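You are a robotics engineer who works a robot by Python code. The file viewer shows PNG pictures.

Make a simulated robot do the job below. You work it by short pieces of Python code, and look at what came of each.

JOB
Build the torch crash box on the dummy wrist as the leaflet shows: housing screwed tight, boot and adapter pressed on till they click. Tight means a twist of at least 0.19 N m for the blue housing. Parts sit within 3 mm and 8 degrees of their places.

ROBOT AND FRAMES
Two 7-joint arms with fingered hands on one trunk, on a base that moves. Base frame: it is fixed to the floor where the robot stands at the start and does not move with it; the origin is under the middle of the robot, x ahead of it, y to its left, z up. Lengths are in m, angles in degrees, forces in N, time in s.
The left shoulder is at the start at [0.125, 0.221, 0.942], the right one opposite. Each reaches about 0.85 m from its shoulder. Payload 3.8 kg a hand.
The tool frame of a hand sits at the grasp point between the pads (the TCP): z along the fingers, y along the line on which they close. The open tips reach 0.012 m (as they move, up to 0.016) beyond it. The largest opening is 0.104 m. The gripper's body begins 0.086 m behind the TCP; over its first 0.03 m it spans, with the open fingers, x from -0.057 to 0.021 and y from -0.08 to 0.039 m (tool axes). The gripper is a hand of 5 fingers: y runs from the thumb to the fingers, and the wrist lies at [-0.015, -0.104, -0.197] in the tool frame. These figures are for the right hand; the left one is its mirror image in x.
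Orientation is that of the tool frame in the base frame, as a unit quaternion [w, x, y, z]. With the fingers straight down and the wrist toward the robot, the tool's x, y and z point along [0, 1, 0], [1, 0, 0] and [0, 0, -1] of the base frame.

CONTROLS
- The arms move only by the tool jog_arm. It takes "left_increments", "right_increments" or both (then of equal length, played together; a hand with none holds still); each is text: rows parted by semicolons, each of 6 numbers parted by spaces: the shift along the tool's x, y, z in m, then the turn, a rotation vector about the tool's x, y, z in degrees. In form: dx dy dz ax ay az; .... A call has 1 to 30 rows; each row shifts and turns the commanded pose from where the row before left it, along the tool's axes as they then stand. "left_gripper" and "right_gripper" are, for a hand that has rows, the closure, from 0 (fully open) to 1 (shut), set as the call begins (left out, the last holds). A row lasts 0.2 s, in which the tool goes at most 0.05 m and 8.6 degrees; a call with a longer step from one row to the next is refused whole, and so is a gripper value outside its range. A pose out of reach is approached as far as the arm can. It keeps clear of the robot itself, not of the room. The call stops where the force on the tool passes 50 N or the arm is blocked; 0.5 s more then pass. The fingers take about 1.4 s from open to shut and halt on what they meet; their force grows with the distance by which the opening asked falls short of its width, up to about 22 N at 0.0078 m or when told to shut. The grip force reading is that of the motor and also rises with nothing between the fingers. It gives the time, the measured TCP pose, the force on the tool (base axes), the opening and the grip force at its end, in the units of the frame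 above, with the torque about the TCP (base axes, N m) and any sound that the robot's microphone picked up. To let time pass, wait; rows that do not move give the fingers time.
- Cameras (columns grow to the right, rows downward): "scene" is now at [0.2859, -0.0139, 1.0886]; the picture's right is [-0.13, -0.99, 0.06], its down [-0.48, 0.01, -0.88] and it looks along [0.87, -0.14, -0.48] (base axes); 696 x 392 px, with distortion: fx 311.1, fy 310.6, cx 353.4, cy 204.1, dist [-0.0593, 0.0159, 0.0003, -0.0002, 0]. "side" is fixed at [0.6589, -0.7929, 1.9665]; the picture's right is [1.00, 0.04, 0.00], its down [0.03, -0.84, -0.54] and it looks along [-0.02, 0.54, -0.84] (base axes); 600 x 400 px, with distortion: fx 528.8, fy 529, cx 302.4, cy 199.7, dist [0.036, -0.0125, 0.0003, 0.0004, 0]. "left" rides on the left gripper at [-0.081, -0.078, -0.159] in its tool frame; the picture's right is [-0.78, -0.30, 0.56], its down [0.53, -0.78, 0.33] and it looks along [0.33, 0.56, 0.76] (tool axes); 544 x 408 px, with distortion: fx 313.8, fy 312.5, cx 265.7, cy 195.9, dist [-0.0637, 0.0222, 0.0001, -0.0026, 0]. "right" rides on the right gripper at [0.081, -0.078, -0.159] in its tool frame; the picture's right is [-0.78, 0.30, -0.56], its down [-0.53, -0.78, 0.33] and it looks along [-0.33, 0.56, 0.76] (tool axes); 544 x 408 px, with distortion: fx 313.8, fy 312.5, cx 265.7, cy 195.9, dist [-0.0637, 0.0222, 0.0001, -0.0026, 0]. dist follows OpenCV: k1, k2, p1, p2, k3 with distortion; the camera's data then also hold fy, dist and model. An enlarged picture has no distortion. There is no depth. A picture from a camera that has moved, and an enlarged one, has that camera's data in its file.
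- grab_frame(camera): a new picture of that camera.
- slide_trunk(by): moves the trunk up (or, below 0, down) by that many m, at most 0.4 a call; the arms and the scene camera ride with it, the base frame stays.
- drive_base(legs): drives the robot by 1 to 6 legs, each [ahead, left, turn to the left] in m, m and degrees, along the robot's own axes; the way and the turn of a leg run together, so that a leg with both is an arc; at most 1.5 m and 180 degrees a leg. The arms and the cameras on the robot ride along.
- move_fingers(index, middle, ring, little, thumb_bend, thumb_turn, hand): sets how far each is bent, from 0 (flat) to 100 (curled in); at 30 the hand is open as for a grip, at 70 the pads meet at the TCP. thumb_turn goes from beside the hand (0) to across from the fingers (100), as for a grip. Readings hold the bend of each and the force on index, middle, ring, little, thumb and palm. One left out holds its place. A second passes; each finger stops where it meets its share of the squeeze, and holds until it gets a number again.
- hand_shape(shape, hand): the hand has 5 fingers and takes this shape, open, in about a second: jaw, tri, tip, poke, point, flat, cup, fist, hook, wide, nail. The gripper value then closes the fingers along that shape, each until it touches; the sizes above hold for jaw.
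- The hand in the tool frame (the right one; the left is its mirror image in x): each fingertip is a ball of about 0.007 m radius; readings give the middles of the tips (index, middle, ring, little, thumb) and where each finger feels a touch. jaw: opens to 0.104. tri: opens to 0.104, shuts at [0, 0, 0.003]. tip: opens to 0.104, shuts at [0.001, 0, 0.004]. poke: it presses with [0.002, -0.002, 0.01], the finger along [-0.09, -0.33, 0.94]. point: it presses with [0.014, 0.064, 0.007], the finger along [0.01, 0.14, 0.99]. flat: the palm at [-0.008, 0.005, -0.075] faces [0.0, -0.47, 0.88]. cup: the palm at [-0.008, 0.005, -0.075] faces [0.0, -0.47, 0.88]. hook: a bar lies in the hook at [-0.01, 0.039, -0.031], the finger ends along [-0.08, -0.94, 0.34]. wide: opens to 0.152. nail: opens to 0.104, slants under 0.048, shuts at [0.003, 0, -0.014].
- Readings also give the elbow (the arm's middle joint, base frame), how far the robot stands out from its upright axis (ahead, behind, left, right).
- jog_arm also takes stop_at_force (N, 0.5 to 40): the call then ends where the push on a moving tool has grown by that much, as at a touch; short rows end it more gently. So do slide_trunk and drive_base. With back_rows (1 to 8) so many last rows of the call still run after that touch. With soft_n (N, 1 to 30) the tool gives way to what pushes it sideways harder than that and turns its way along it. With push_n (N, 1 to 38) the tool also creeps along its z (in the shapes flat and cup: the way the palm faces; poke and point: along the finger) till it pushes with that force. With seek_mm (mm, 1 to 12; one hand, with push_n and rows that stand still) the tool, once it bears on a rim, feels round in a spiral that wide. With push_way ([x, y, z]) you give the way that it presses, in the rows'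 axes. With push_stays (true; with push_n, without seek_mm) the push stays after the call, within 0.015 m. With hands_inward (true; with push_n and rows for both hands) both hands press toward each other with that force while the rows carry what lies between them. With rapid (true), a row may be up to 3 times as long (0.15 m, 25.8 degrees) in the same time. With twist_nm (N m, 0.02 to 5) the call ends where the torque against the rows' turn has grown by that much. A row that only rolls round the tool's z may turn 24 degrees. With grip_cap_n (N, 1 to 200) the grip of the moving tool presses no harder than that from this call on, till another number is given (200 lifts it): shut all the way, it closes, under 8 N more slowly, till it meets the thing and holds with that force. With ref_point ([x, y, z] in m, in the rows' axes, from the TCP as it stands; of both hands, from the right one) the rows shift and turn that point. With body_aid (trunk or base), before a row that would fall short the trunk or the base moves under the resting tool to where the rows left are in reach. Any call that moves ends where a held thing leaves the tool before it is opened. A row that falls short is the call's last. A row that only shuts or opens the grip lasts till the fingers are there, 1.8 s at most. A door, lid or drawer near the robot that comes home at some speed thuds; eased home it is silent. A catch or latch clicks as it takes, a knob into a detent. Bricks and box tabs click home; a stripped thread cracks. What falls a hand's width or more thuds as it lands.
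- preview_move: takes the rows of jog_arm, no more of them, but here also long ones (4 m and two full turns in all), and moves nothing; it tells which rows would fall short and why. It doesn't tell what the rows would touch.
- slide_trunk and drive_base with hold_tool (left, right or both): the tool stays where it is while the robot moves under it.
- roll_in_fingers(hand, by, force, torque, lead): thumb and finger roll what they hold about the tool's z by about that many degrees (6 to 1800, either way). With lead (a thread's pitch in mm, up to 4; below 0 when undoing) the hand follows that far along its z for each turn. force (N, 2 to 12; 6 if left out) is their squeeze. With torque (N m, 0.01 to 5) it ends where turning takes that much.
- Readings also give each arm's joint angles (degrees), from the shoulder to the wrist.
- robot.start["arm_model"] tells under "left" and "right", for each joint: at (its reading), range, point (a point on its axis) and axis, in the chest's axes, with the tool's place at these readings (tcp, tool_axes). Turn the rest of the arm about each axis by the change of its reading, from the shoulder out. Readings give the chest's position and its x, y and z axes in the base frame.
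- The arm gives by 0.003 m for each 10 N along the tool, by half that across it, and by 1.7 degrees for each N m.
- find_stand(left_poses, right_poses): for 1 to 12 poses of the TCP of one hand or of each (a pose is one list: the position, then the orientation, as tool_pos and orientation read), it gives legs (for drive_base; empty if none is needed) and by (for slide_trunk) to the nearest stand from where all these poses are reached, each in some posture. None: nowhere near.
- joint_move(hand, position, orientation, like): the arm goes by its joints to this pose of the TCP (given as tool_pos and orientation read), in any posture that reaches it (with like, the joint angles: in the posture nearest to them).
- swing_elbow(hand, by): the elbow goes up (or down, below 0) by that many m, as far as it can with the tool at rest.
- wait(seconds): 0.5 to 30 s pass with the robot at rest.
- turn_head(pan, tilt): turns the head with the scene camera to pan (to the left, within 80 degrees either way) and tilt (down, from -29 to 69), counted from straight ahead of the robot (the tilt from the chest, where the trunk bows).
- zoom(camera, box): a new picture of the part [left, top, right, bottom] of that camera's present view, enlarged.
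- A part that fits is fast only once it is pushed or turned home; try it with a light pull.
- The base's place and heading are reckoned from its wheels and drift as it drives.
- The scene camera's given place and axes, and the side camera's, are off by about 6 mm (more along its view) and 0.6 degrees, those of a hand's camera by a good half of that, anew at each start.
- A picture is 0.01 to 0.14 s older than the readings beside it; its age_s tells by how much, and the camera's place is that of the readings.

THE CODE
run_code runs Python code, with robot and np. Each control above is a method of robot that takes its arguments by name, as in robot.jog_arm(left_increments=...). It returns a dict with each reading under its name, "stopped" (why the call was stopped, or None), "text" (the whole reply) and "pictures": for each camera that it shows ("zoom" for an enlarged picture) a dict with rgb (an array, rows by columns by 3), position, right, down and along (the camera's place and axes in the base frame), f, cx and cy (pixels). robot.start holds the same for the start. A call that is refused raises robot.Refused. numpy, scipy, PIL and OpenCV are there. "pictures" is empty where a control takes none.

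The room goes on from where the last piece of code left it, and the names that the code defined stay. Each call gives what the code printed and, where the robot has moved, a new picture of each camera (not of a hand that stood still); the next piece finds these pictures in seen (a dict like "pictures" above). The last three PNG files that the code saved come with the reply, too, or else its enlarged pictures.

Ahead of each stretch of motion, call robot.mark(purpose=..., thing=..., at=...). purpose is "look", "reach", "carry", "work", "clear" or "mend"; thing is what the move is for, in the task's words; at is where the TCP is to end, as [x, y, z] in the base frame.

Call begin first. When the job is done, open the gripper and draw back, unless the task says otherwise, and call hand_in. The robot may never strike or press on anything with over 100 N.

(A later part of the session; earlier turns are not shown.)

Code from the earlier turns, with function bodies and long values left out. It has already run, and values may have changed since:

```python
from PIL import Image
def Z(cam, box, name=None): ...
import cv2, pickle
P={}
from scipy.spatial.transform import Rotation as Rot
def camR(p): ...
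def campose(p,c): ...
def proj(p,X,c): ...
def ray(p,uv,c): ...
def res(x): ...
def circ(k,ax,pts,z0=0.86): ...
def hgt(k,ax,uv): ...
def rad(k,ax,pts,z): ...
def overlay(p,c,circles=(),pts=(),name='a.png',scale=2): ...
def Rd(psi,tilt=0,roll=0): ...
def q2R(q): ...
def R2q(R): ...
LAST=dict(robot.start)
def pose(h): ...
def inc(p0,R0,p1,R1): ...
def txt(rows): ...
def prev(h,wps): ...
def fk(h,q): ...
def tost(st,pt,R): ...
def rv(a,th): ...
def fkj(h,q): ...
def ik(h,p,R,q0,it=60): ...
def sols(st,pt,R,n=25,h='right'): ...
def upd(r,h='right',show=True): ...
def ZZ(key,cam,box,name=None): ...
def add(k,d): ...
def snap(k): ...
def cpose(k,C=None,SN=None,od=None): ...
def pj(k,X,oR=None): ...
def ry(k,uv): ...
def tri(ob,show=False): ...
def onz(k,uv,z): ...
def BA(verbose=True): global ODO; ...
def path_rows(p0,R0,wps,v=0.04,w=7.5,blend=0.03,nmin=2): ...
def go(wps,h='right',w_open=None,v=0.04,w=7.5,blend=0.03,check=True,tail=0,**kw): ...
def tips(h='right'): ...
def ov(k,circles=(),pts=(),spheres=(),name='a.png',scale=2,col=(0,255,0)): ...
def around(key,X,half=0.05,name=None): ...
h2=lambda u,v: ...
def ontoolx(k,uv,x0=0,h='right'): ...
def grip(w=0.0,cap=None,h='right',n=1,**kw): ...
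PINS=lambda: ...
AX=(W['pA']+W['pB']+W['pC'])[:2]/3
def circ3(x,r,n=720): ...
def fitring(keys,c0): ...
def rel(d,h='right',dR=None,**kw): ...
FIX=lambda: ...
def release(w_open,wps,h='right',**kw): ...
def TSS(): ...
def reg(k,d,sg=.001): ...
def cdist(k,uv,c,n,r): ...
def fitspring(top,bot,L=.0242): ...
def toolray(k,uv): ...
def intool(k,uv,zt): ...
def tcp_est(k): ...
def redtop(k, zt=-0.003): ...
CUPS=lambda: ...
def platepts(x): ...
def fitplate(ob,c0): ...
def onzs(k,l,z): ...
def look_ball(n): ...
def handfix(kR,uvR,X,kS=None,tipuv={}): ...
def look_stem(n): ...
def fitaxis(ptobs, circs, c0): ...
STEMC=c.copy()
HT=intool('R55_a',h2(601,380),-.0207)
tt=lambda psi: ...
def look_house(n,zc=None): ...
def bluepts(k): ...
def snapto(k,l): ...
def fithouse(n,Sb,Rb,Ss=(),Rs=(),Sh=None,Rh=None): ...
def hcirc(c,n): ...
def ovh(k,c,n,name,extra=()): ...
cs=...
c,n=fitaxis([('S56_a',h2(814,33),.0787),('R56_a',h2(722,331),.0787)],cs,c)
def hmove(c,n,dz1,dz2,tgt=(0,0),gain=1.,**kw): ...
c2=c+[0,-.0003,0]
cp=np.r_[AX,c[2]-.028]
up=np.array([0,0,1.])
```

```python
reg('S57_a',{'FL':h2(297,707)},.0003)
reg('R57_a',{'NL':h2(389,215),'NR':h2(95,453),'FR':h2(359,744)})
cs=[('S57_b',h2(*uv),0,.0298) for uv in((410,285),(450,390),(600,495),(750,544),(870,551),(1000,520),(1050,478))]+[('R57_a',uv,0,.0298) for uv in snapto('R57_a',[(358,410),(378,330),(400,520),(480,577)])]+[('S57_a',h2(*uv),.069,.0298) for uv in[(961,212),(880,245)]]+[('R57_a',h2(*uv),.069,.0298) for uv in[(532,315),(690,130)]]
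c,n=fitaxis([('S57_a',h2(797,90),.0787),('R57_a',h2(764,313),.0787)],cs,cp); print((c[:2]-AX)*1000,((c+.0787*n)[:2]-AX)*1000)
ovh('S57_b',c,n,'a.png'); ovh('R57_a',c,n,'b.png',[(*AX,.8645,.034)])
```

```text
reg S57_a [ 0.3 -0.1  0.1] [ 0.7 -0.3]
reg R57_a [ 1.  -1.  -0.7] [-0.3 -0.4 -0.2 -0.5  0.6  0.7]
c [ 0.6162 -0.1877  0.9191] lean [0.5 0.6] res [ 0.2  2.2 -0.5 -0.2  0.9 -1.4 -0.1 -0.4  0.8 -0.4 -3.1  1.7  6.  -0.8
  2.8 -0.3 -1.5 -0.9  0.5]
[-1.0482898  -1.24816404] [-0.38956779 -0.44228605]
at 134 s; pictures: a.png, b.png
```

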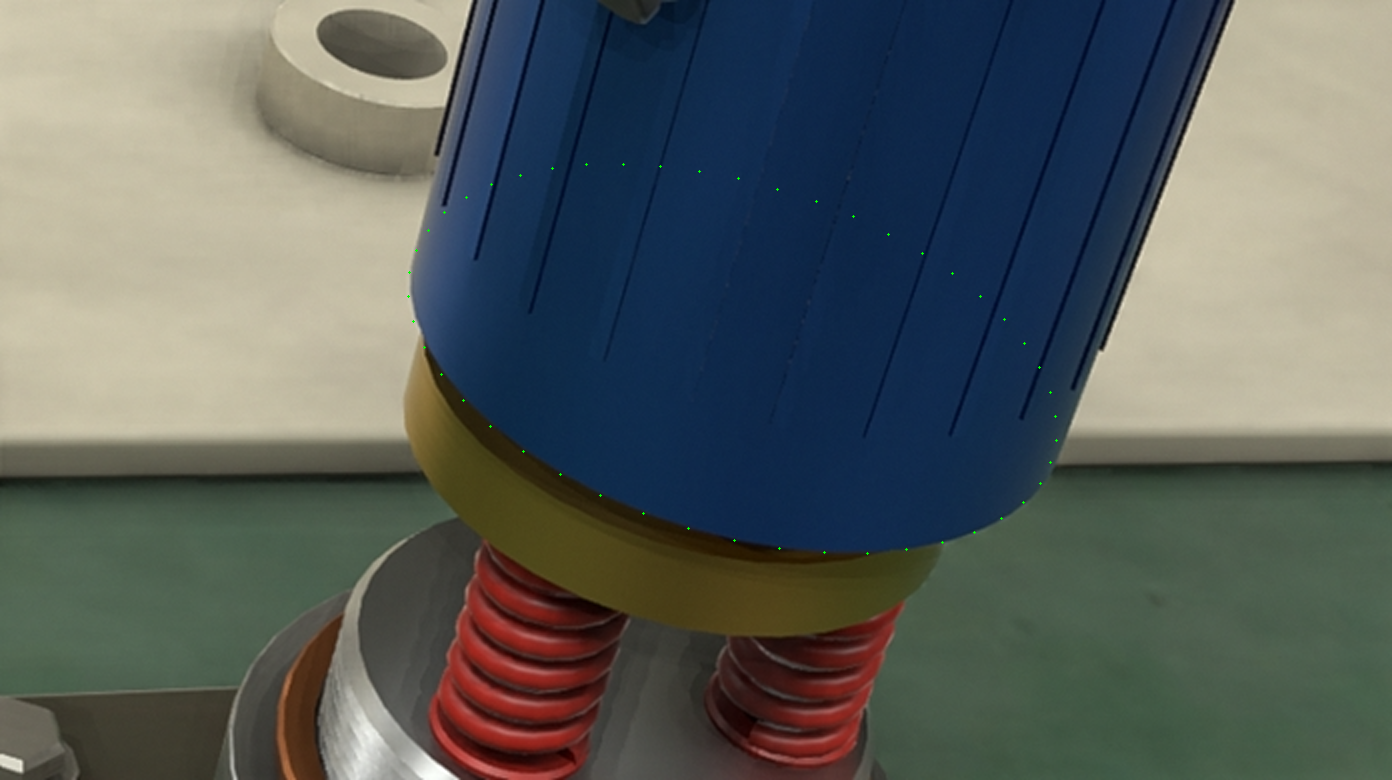

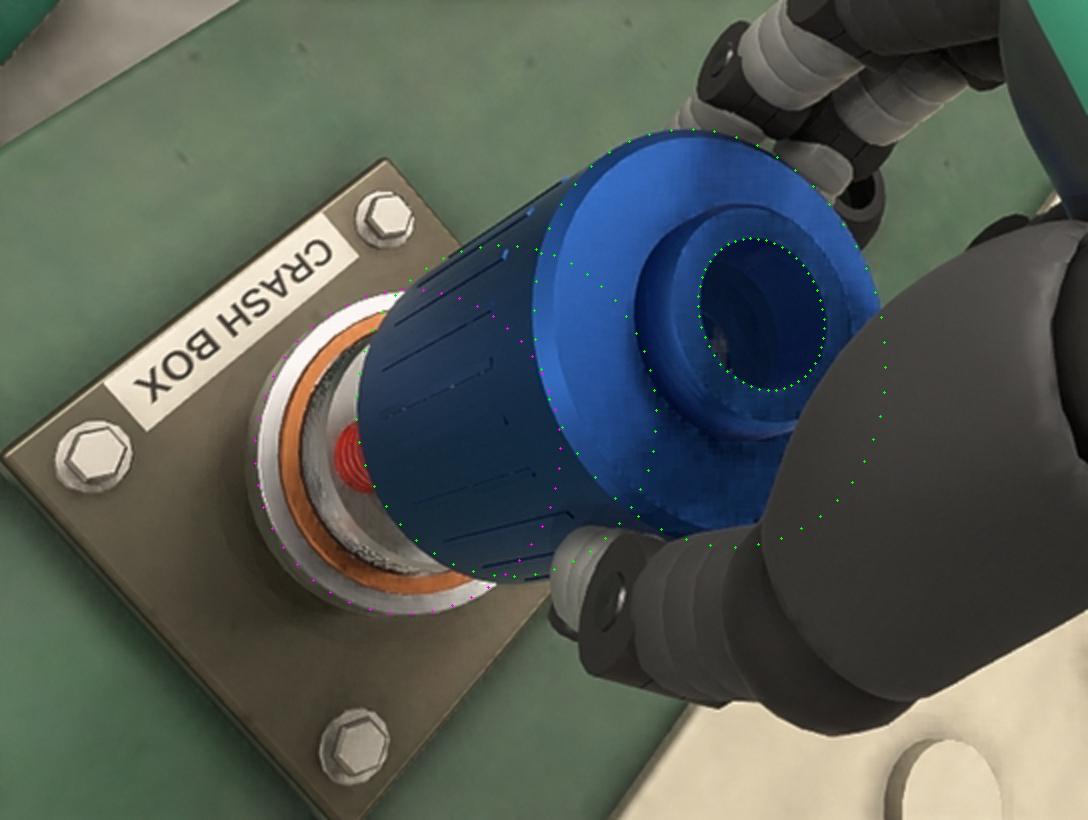

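```python
r=hmove(c,n,-.003,-.033,tgt=(.0001,.0003),gain=.8,v=0.005,w=1.5,blend=.0012,stop_at_force=3)
p,R=pose('right'); cp=np.r_[AX,p[2]-.057]
around('S58_a',[*AX,.915],.065); ovh('S58_a',cp,up,'a.png')
around('S58_b',[*AX,.885],.035); ovh('S58_b',cp,up,'c.png',[(*AX,.8645,.034)])
around('R58_a',[*AX,.9],.07); ovh('R58_a',cp,up,'b.png',[(*AX,.8645,.034)])
```

```text
shift [0.8 1.1 0. ]
stopped: None | psi 118.0 zaxis [-0.005 -0.014 -1.   ] | {'clock': 136.0, 'tool_pos': [0.6167, -0.1821, 0.9437], 'force': [0.4, -0.2, -2.5], 'torque': [-0.01, 0.01, 0.03], 'grip_width': 0.0504, 'gripper_force': 14.3, 'finger forces': [8.2, 7.0, 0.1, 0.1, 14.3, 0.1], 'elbow': [0.5199, -0.4846, 0.9634], 'joint angles': [110.0, 75.8, -52.3, 107.2, 132.0, -100.6, -46.5]}
   TEXT: ["right joints allow a turn about the tool's z of: [120.0, -30.0]"]
   err mm [-2.7  1.9  0.5] deg [ 0.06  0.16 -0.11]
at 136 s; pictures: scene, right, side, a.png, c.png, b.png
```

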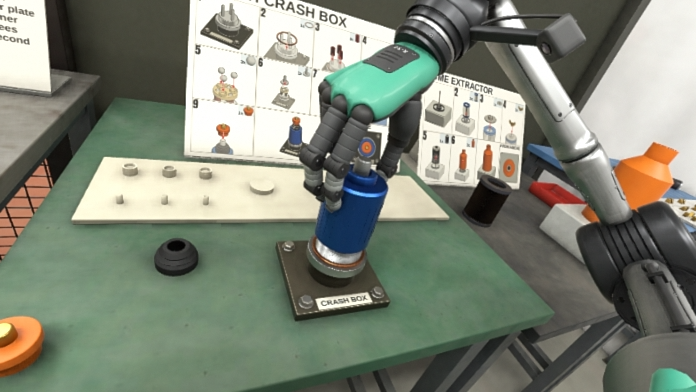

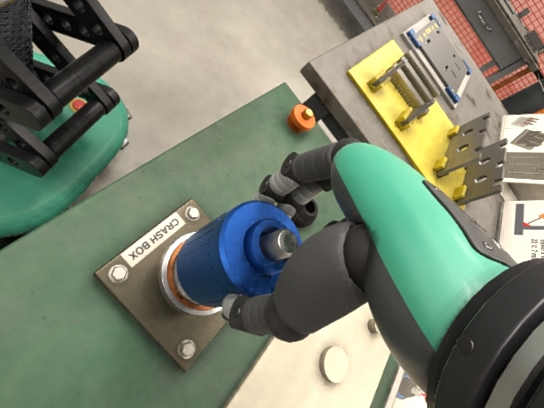

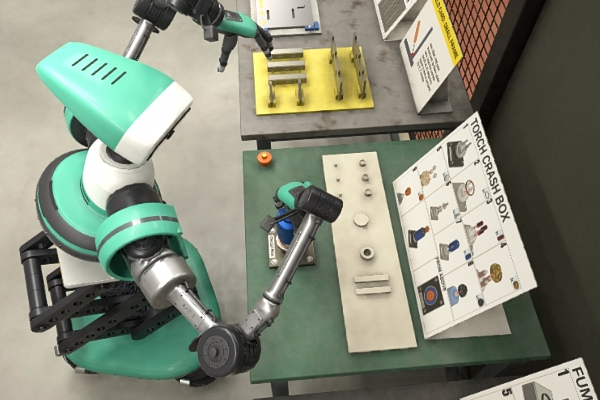

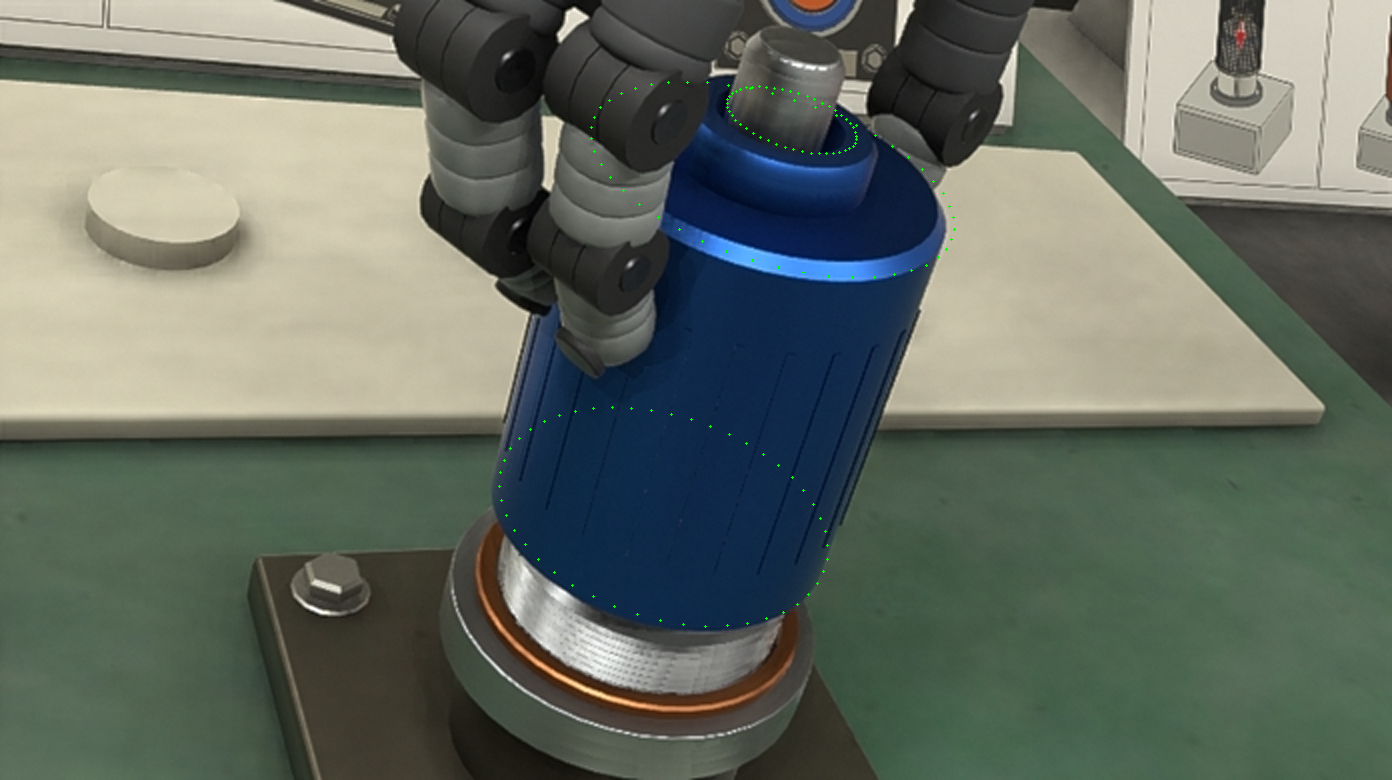

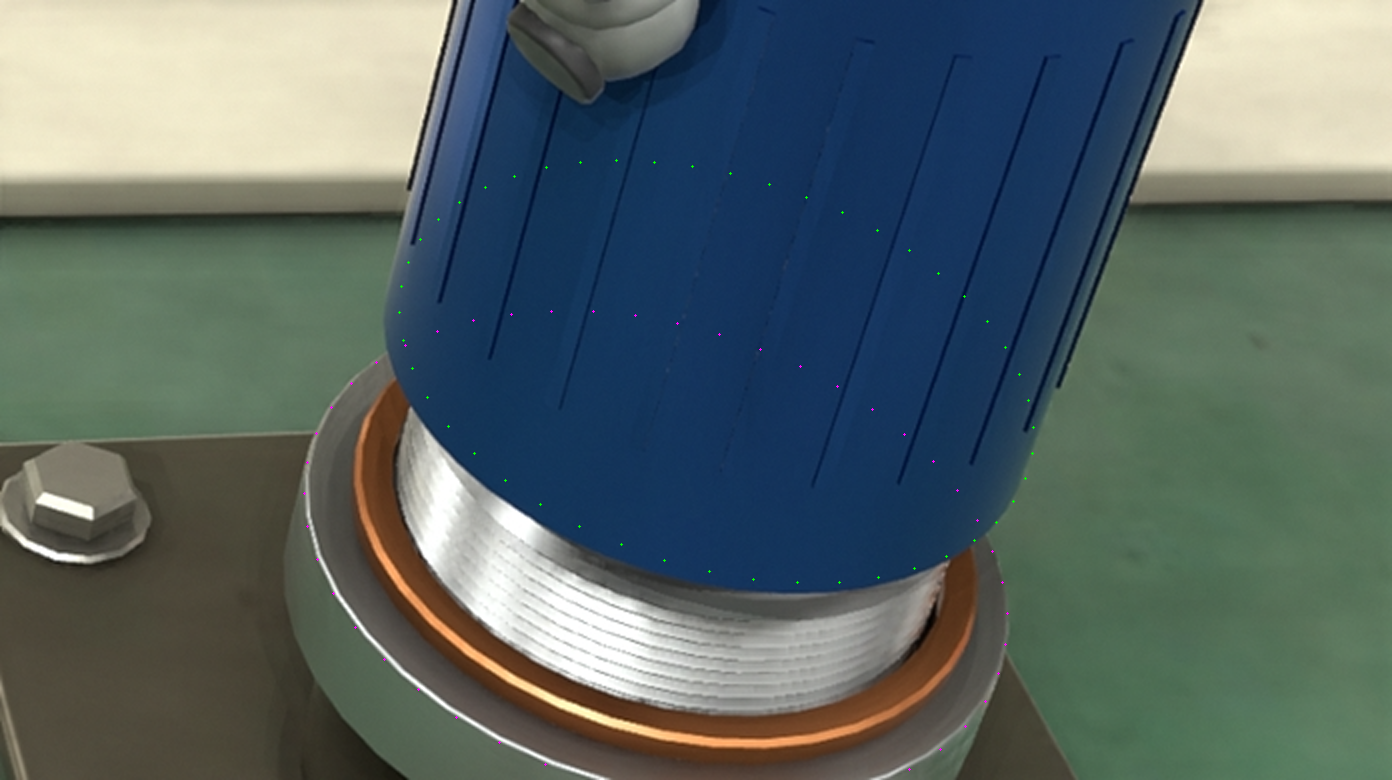

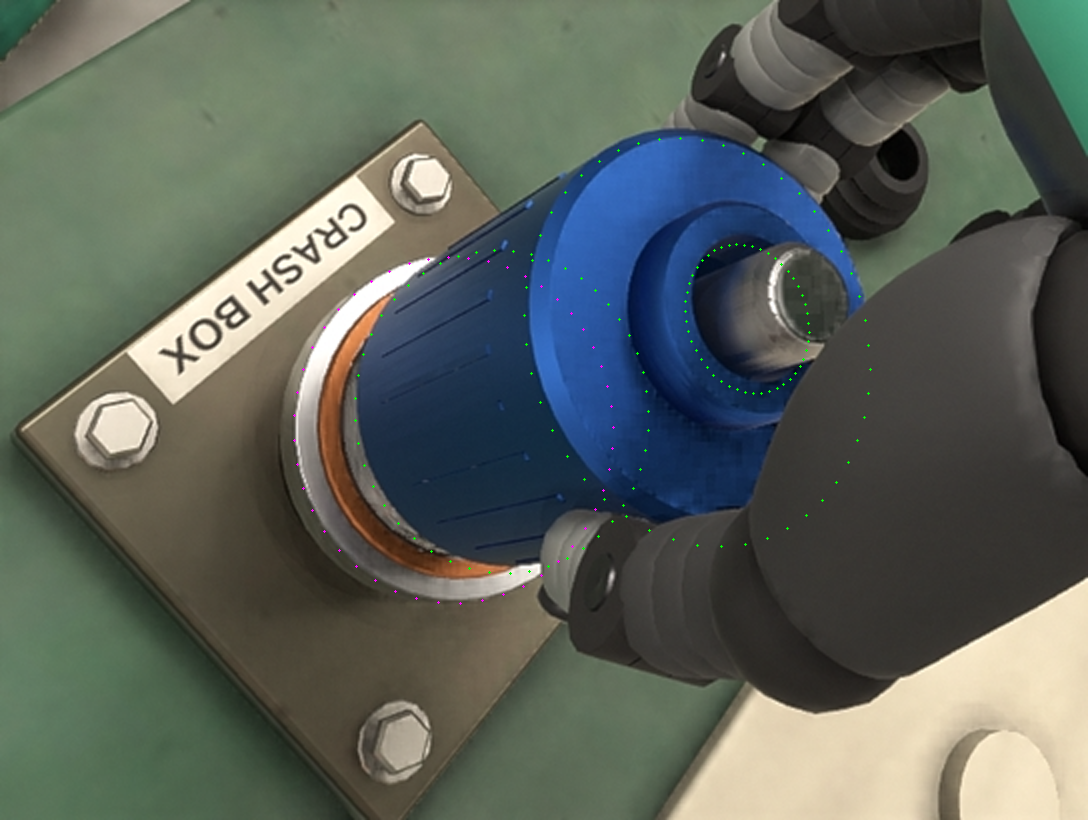

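```python
print(LAST['text'])
around('S59_a',np.array([0.6172,-0.1864,0.91]),0.08)
```

```text
clock: 136.0
left_tool_pos: [0.4994, 0.1498, 1.1033]
left_orientation: [0.0, 0.537, 0.843, 0.0]
left_force: [0.0, 0.0, 0.3]
left_torque: [0.01, 0.0, 0.0]
left_grip_width: 0.1039
left_gripper_force: 0.1
left_shape: jaw
left_bend: [30.0, 30.0, 30.0, 30.0, 30.0, 97.0]
left_finger forces: [0.0, 0.0, 0.0, 0.0, 0.1, 0.0]
left_fingertips: [[-0.0066, 0.0579, 0.0024], [0.0115, 0.0596, 0.0037], [0.0279, 0.06, -0.0002], [0.0436, 0.0573, -0.0192], [-0.0005, -0.0593, 0.0021]]
left_joint angles: [147.6, 33.4, -64.1, 100.0, 91.9, -114.4, 66.4]
left_elbow: [0.2565, 0.3428, 1.1017]
right_tool_pos: [0.6167, -0.1821, 0.9437]
right_orientation: [-0.004, -0.242, 0.97, -0.006]
right_force: [0.4, -0.2, -2.5]
right_torque: [-0.01, 0.01, 0.03]
right_grip_width: 0.0504
right_gripper_force: 14.3
right_shape: tri
right_bend: [50.0, 51.0, 100.0, 100.0, 50.0, 100.0]
right_finger forces: [8.2, 7.0, 0.1, 0.1, 14.3, 0.1]
right_fingertips: [[0.0096, 0.0315, 0.0038], [-0.0075, 0.0317, 0.0043], [-0.025, -0.0042, -0.0652], [-0.0363, -0.0046, -0.0691], [0.0001, -0.036, 0.003]]
right_touch: [[0.0076, 0.0283, 0.005], [-0.006, 0.0272, 0.004], -, -, [-0.0004, -0.0307, 0.0033]]
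right_joint angles: [110.0, 75.8, -52.3, 107.2, 132.0, -100.6, -46.5]
right_elbow: [0.5199, -0.4846, 0.9634]
right joints allow a turn about the tool's z of: [120.0, -30.0]
trunk travel left (down, up): [-0.056, 0.4]
robot x, y, heading: [0.1117, -0.1232, 24.8]
stands out: [0.545, 0.364, 0.435, 0.569]
chest position: [0.1874, -0.0882, 0.9634]
chest axes: [[0.8308, 0.387, -0.4], [-0.4222, 0.9065, 0.0002], [0.3627, 0.1688, 0.9165]]
head pan, tilt: [-42.0, 13.9]
at 136 s; pictures: 623_zoom.png
```

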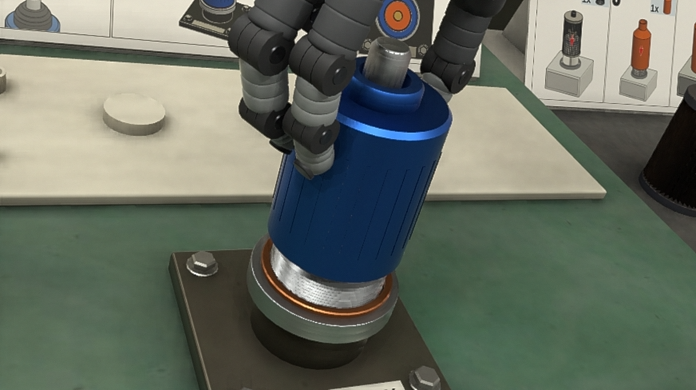

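```python
r=robot.grab_frame(camera='scene')
from PIL import Image
im=r['pictures']['scene']['rgb']
Image.fromarray(im).resize((1392,784),Image.LANCZOS).save('scene_now.png')
r=robot.grab_frame(camera='side')
Image.fromarray(r['pictures']['side']['rgb']).resize((1200,800),Image.LANCZOS).save('side_now.png')
r=robot.grab_frame(camera='right')
Image.fromarray(r['pictures']['right']['rgb']).resize((1088,816),Image.LANCZOS).save('right_now.png')
```

```text
at 136 s; pictures: scene_now.png, side_now.png, right_now.png
```

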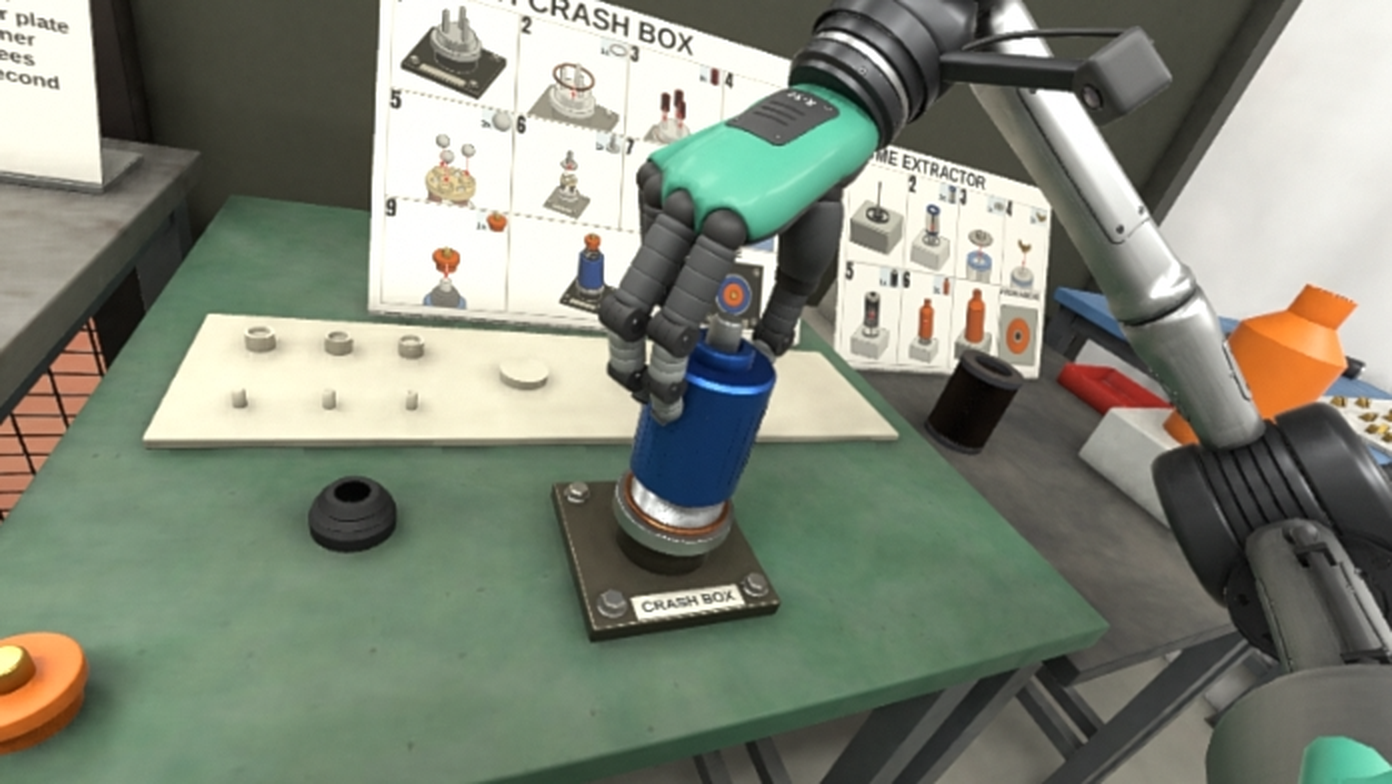

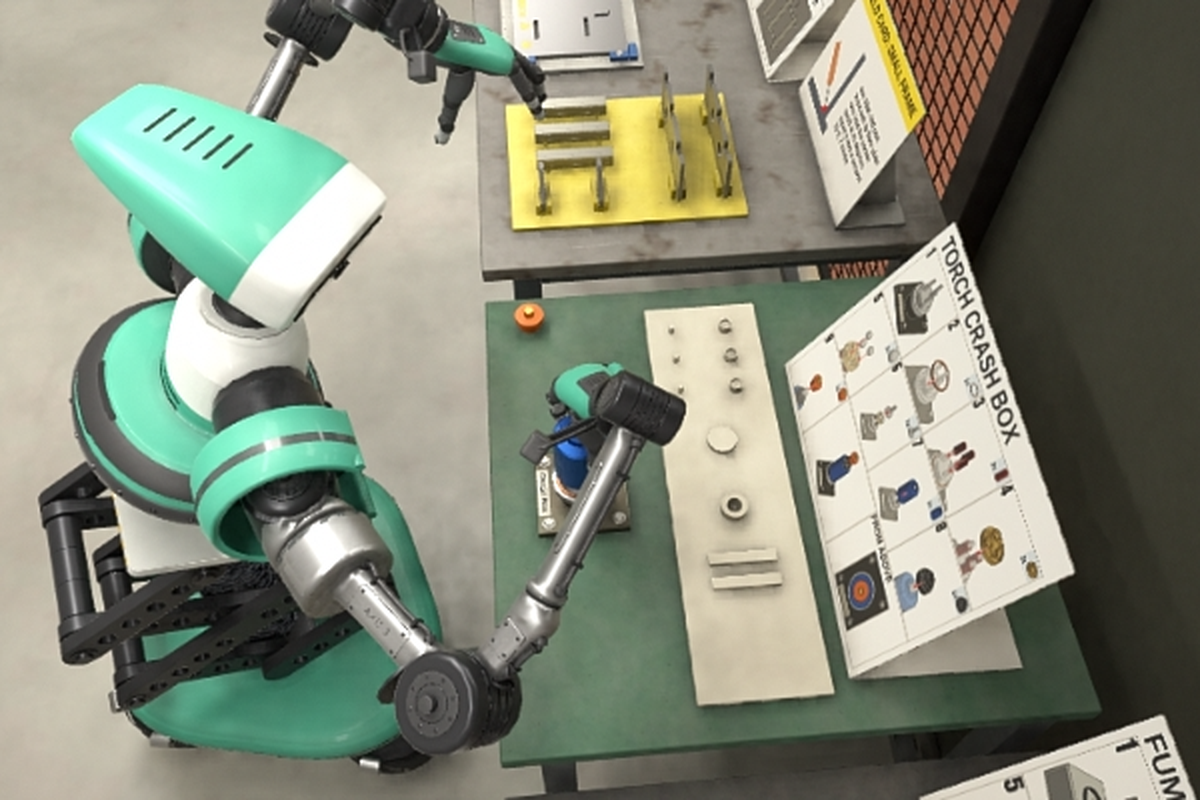

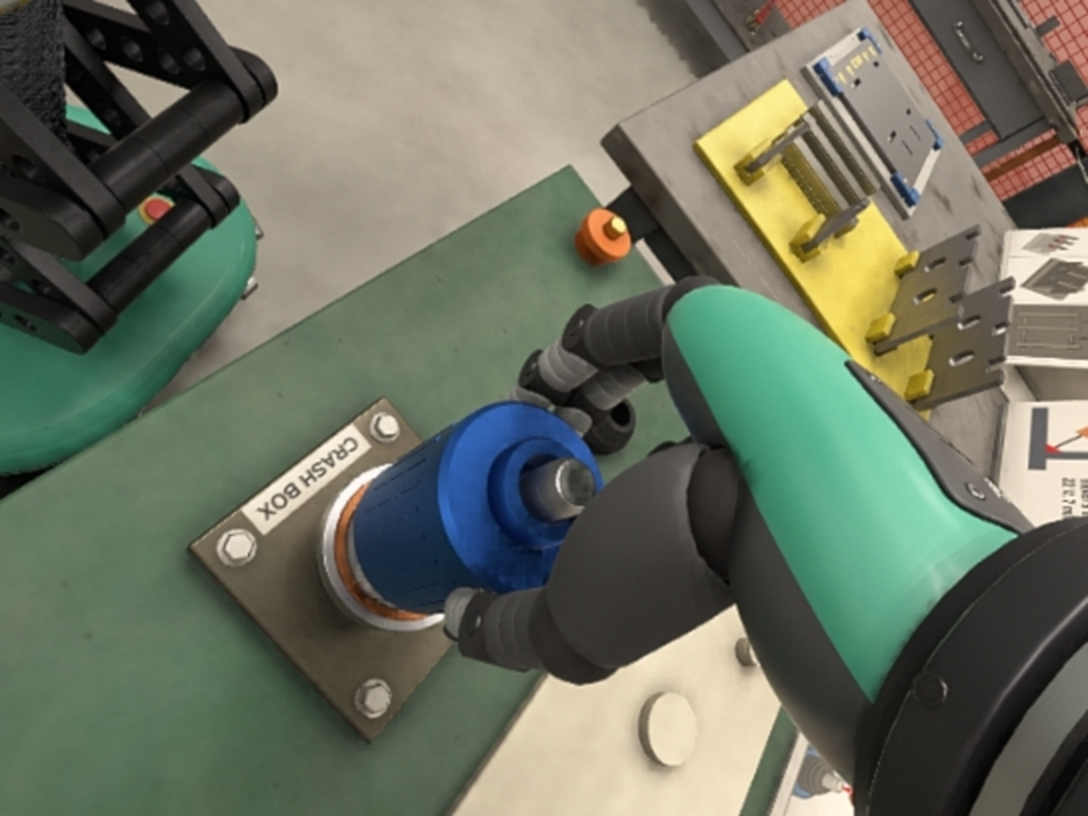

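```python
r=robot.zoom(camera='side',box=[395,175,505,335])
Image.fromarray(r['pictures']['zoom']['rgb']).rotate(100,expand=True,resample=Image.BICUBIC).save('leaf.png')
look_house(60)
```

```text
at 136 s; pictures: leaf.png, a.png, b.png
```

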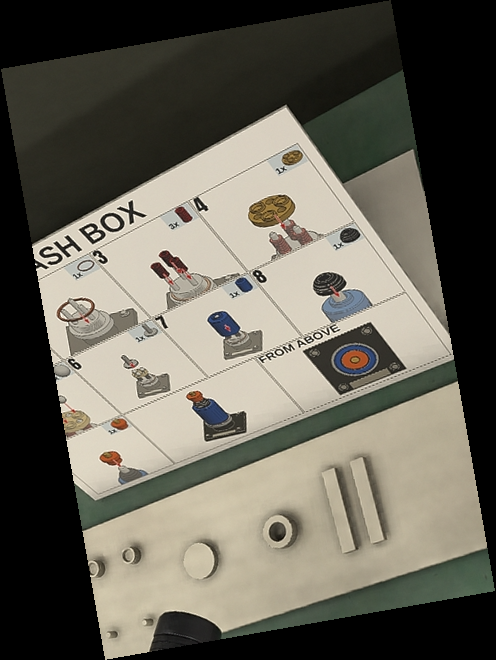

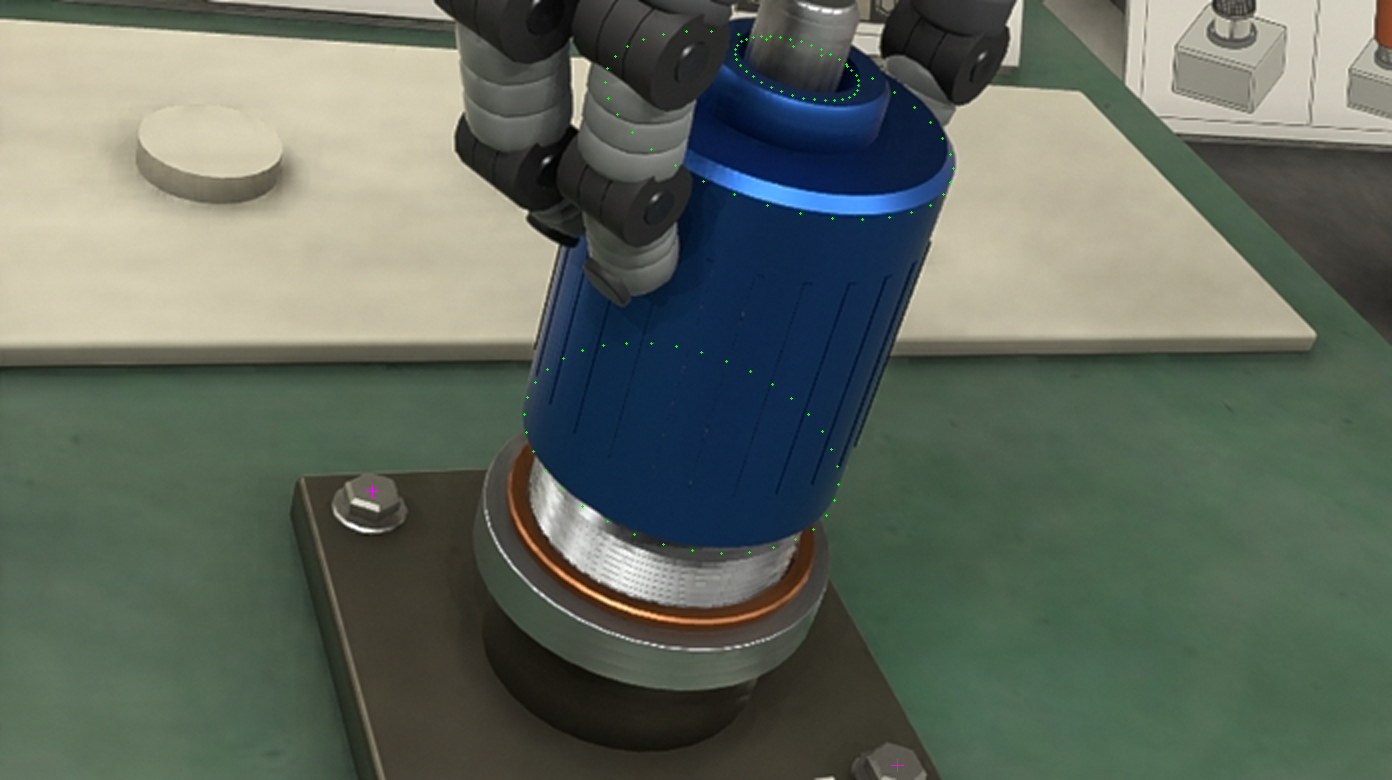

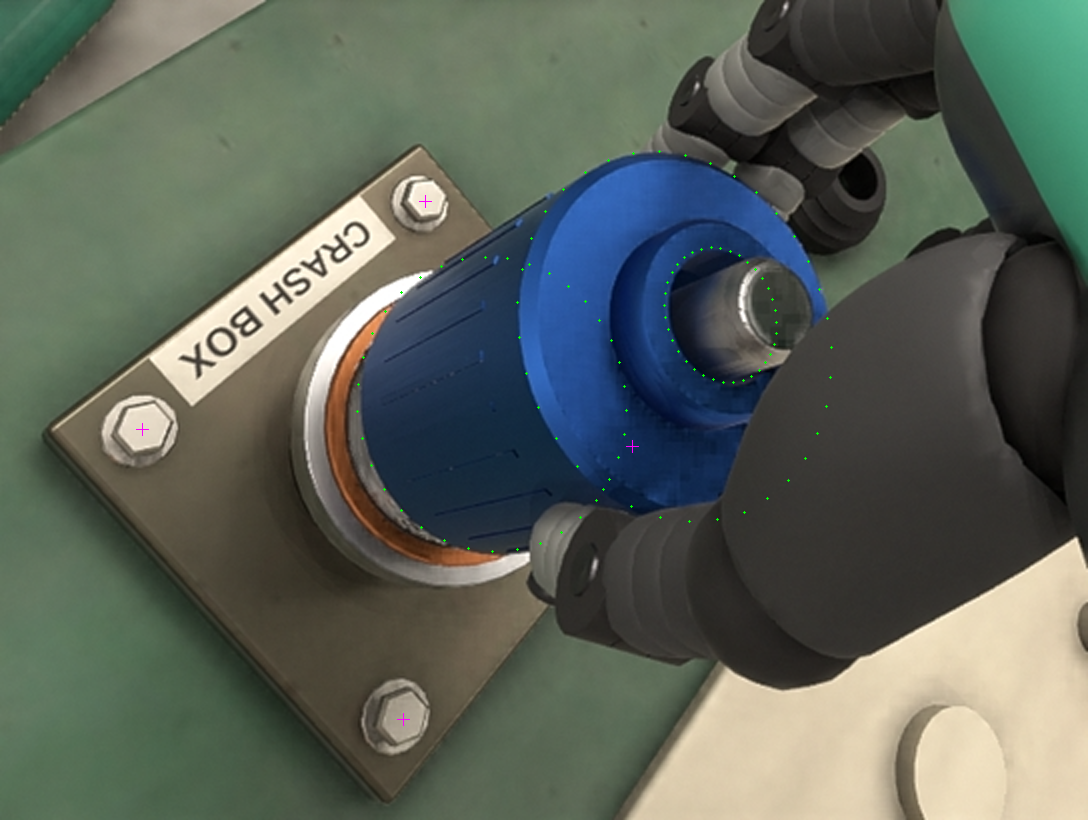

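```python
p,R=pose('right')
robot.mark(purpose='carry',thing='blue housing',at=[float(p[0]+.0006),float(p[1]-.0009),float(p[2]-.008)])
p0h=p.copy()
rows=[inc(p,R,p+[.0006,-.0009,-.0015],R)]+[np.r_[R.T@np.array([0,0,-.0015]),0,0,0]]*10
r=upd(robot.jog_arm(right_increments=txt(rows),stop_at_force=3))
print((pose('right')[0]-p0h)*1000)
look_house(61)
```

```text
stopped: stopped in row 10 (right hand): the force on the tool changed by as much as was asked; the commanded pose now lies on the row's line, as far along as the tool got | psi 118.1 zaxis [-0.    -0.015 -1.   ] | {'clock': 138.5, 'tool_pos': [0.6187, -0.1854, 0.9303], 'force': [-2.5, 0.9, -1.3], 'torque': [0.09, 0.03, 0.0], 'grip_width': 0.0506, 'gripper_force': 13.8, 'finger forces': [8.7, 7.7, 0.1, 0.1, 13.8, 0.1], 'elbow': [0.5106, -0.4889, 0.955], 'joint angles': [108.1, 77.6, -52.6, 108.7, 131.5, -98.9, -48.4]}
   TEXT: ["right joints allow a turn about the tool's z of: [120.0, -30.0]", "stopped in row 10 (right hand): the force on the tool changed by as much as was asked; the commanded pose now lies on the row's line, as far along as the tool got"]
[  2.   -3.3 -13.4]
at 139 s; pictures: scene, right, side, a.png, b.png
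```

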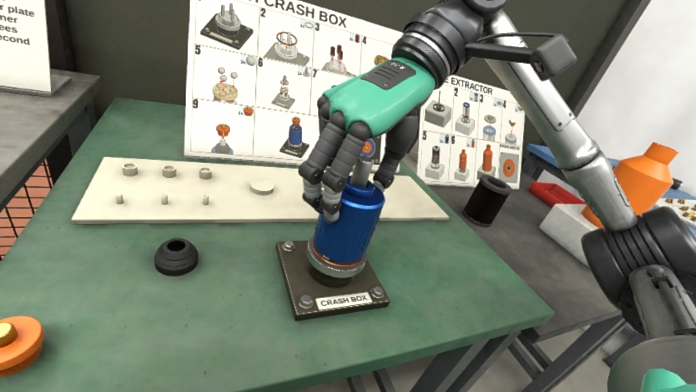

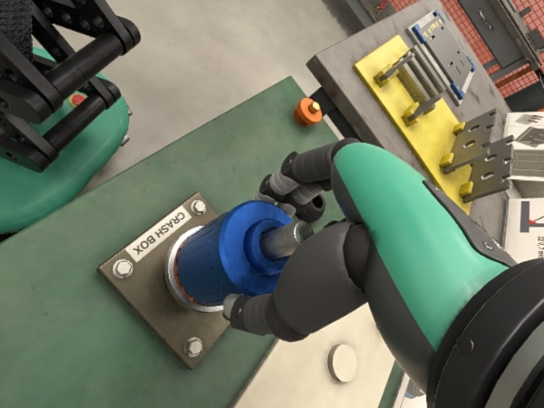

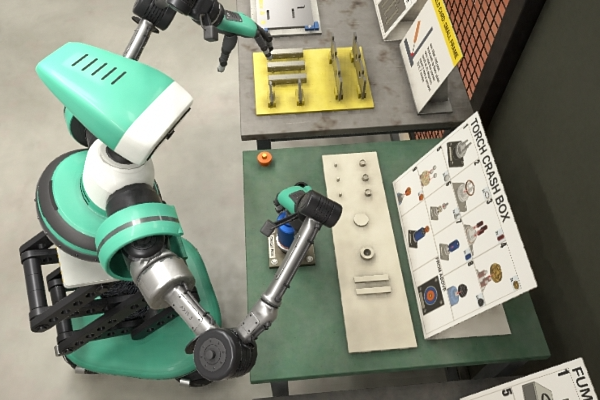

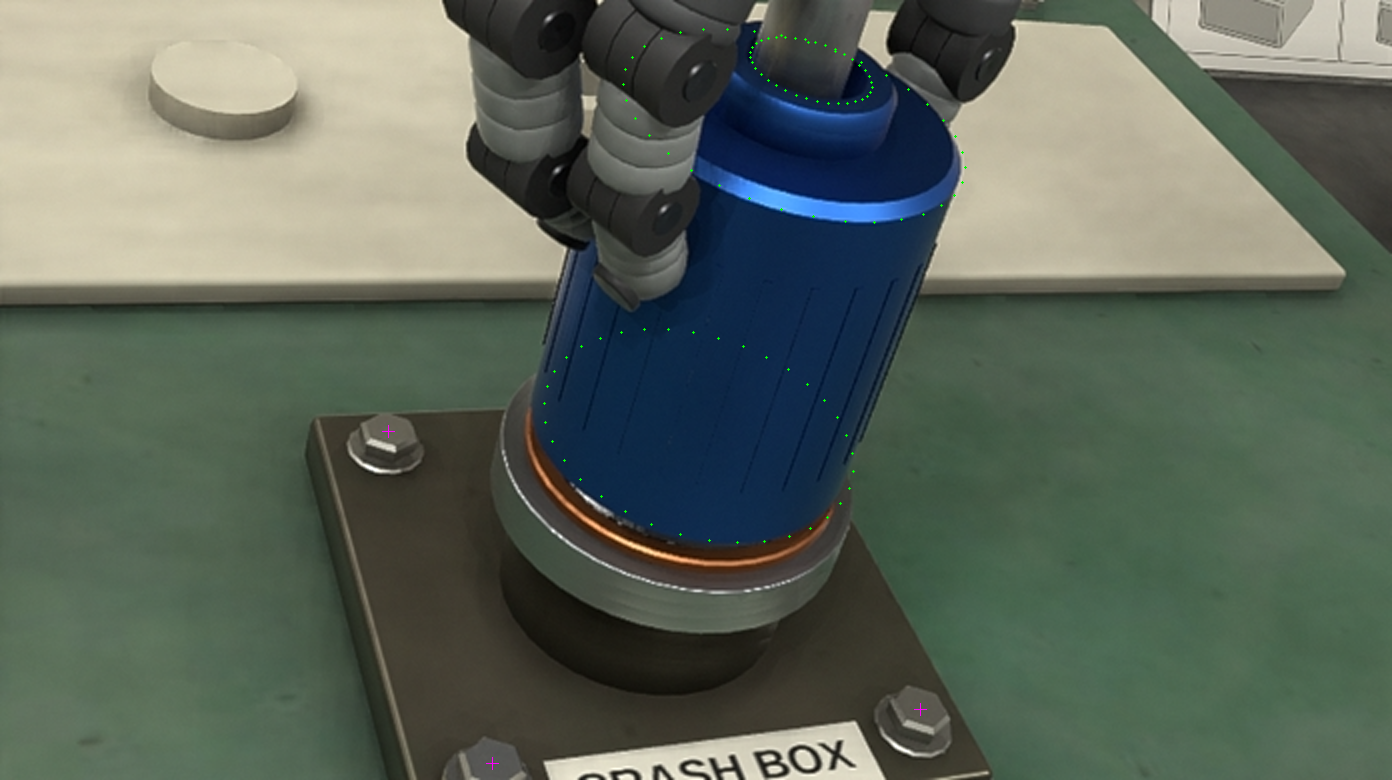

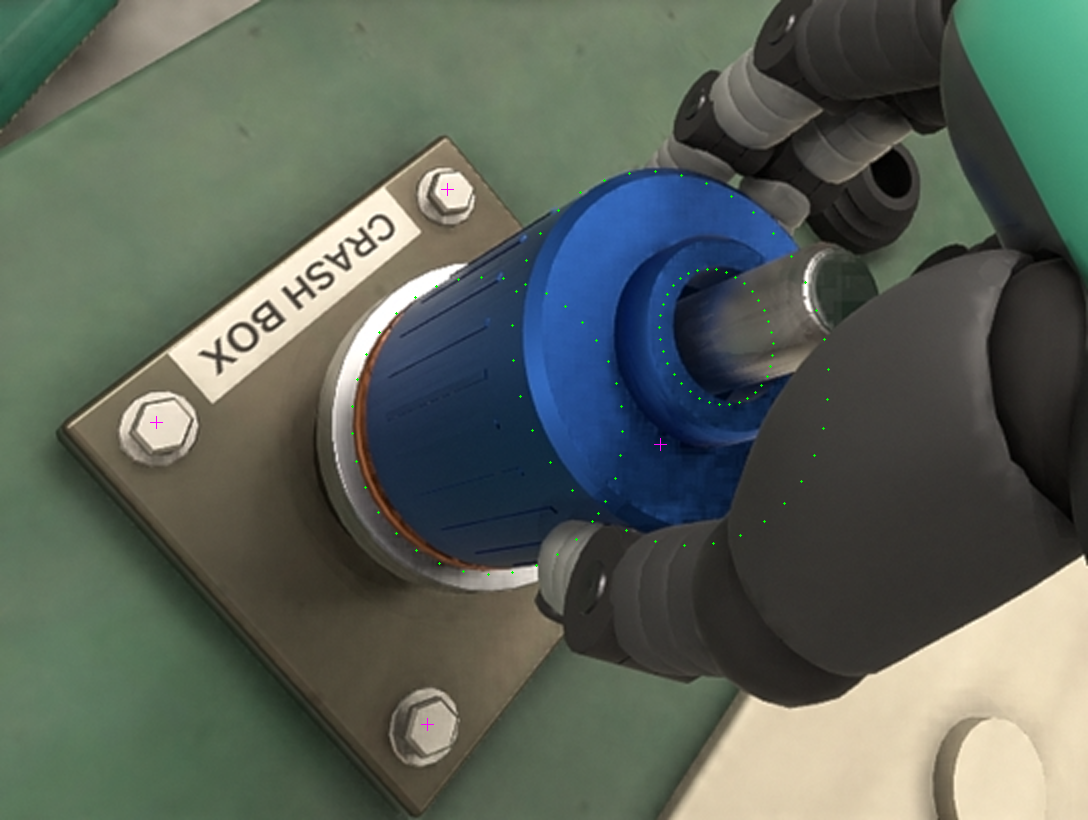

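```python
def hcentre():
    t=np.array(LAST['right_fingertips']); f=(t[0]+t[1])/2; th=t[4]
    hw=np.linalg.norm(t[0,:2]-t[1,:2])/2
    d=(f[:2]-th[:2]); L=np.linalg.norm(d); d/=L
    a=np.sqrt(.0363**2-hw**2); b=.0373
    return th[:2]+d*(b+(L-a-b)/2)
print(LAST['right_fingertips'],hcentre())
c=hcentre(); p,R=pose('right')
robot.mark(purpose='work',thing='blue housing',at=[float(p[0]),float(p[1]),float(p[2]-.002)])
d0=R.T@np.array([-.0006,.0002,0])
rows=[np.r_[d0,0,0,4]]+[np.r_[0,0,0,0,0,8.3]]*13
print(robot.preview_move(right_increments=txt(rows))['text'])
p1=p.copy()
r=upd(robot.jog_arm(right_increments=txt(rows),ref_point=[float(c[0]),float(c[1]),0.],push_n=3,twist_nm=0.25))
print((pose('right')[0]-p1)*1000, LAST['right_fingertips'])
around('S62_a',[*AX,.895],.06)
around('R62_a',[*AX,.9],.075)
```

```text
[[0.0089, 0.033, 0.0041], [-0.0075, 0.0317, 0.0043], [-0.025, -0.0042, -0.0652], [-0.0363, -0.0046, -0.0691], [0.0, -0.035, 0.0029]] [ 0.0003601  -0.00035292]
every row is in reach
right fingertips at the last pose, as now bent (base frame): [[0.651, -0.172, 0.927], [0.652, -0.189, 0.927], [0.618, -0.209, 0.997], [0.618, -0.221, 1.001], [0.584, -0.188, 0.928]]
stopped: None | psi 6.1 zaxis [-0.001 -0.01  -1.   ] | {'clock': 141.9, 'tool_pos': [0.6199, -0.1864, 0.9291], 'force': [-0.9, -3.6, 1.1], 'torque': [-0.01, 0.08, 0.07], 'grip_width': 0.0513, 'gripper_force': 13.7, 'finger forces': [7.1, 6.9, 0.0, 0.0, 14.4, 0.0], 'elbow': [0.5034, -0.4981, 0.9627], 'joint angles': [109.2, 78.6, -43.8, 138.1, 83.6, -109.9, 69.7]}
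   TEXT: ["right joints allow a turn about the tool's z of: [10.0, -140.0]"]
[ 1.2 -1.  -1.2] [[0.0081, 0.0319, 0.004], [-0.0086, 0.0312, 0.0038], [-0.025, -0.0042, -0.0652], [-0.0363, -0.0046, -0.0691], [-0.0012, -0.0357, 0.0029]]
at 142 s; pictures: scene, right, side, 641_zoom.png, 643_zoom.png
```

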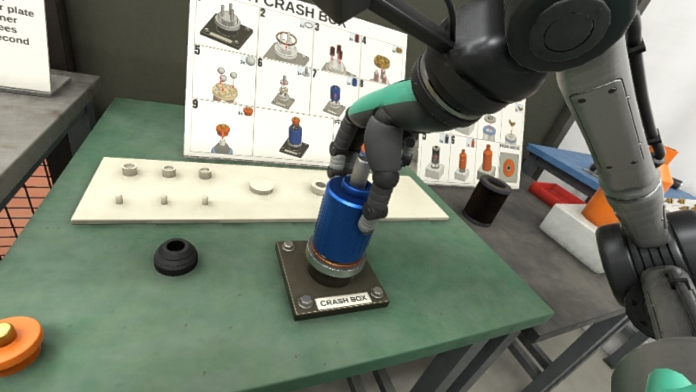

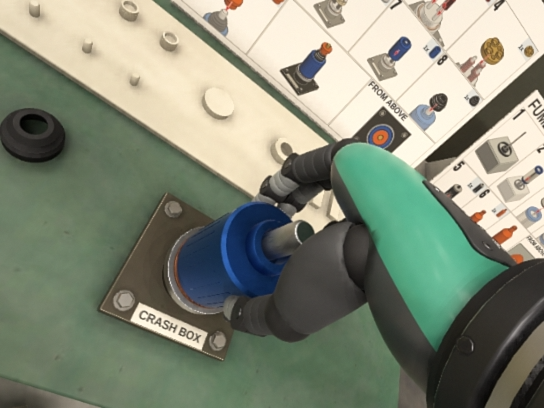

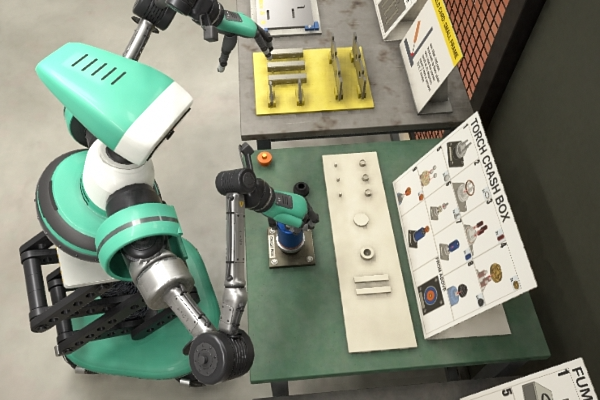

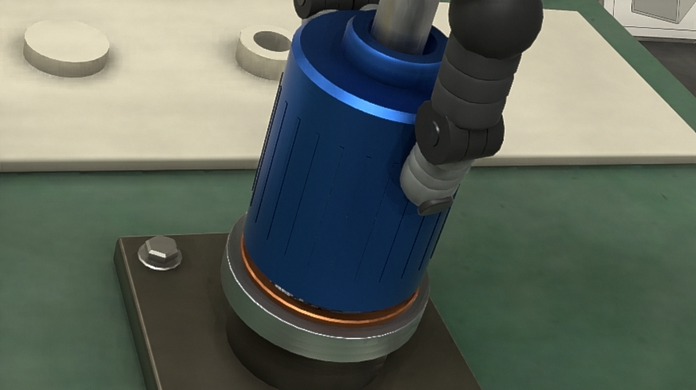

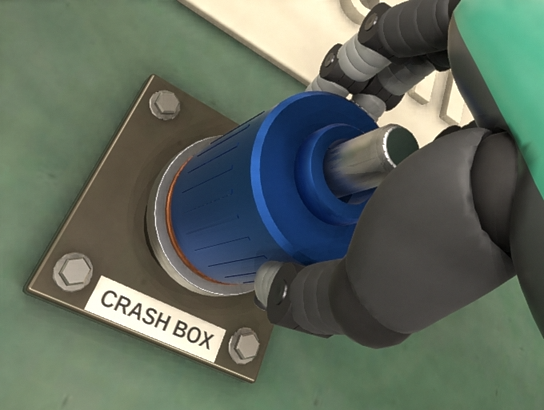

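```python
def hbottom(k,show=None):
    im=P[k]['rgb'].astype(float); b=im[...,2]-np.maximum(im[...,0],im[...,1]*0.9)
    from scipy.ndimage import map_coordinates,gaussian_filter
    b=gaussian_filter(b,1.)
    cam=np.array(P[k]['position']); a0=np.arctan2(cam[1]-AX[1],cam[0]-AX[0]); out=[]
    for da in np.radians([-45,-30,-15,0,15,30,45]):
        zs=np.arange(.860,.885,.00005); X=np.c_[np.full(len(zs),AX[0]+.0298*np.cos(a0+da)),np.full(len(zs),AX[1]+.0298*np.sin(a0+da)),zs]
        uv=pj(k,X); v=map_coordinates(b,[uv[:,1],uv[:,0]],order=1); top=np.median(v[-100:])
        i=len(zs)-1
        while i>0 and v[i]>top*.4: i-=1
        out.append(zs[i])
    return np.round(out,4)
for k in('S61_a','S62_a','R61_a','R62_a'): print(k,hbottom(k))
around('S62_b',[AX[0]-.02,AX[1],.87],.03)
ov('S62_b',[(*AX,.8645,.034),(*AX,.872,.0298)],[],[],'a.png')
around('R62_b',[*AX,.87],.045)
ov('R62_b',[(*AX,.8645,.034),(*AX,.872,.0298)],[],[],'b.png')
```

```text
S61_a [0.8727 0.8727 0.8723 0.8722 0.8722 0.8725 0.8729]
S62_a [0.8721 0.872  0.8719 0.8718 0.8718 0.872  0.8723]
R61_a [0.8818 0.8788 0.8774 0.876  0.875  0.8747 0.8731]
R62_a [0.8777 0.8754 0.8747 0.8742 0.8737 0.8734 0.8732]
at 142 s; pictures: a.png, b.png
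```

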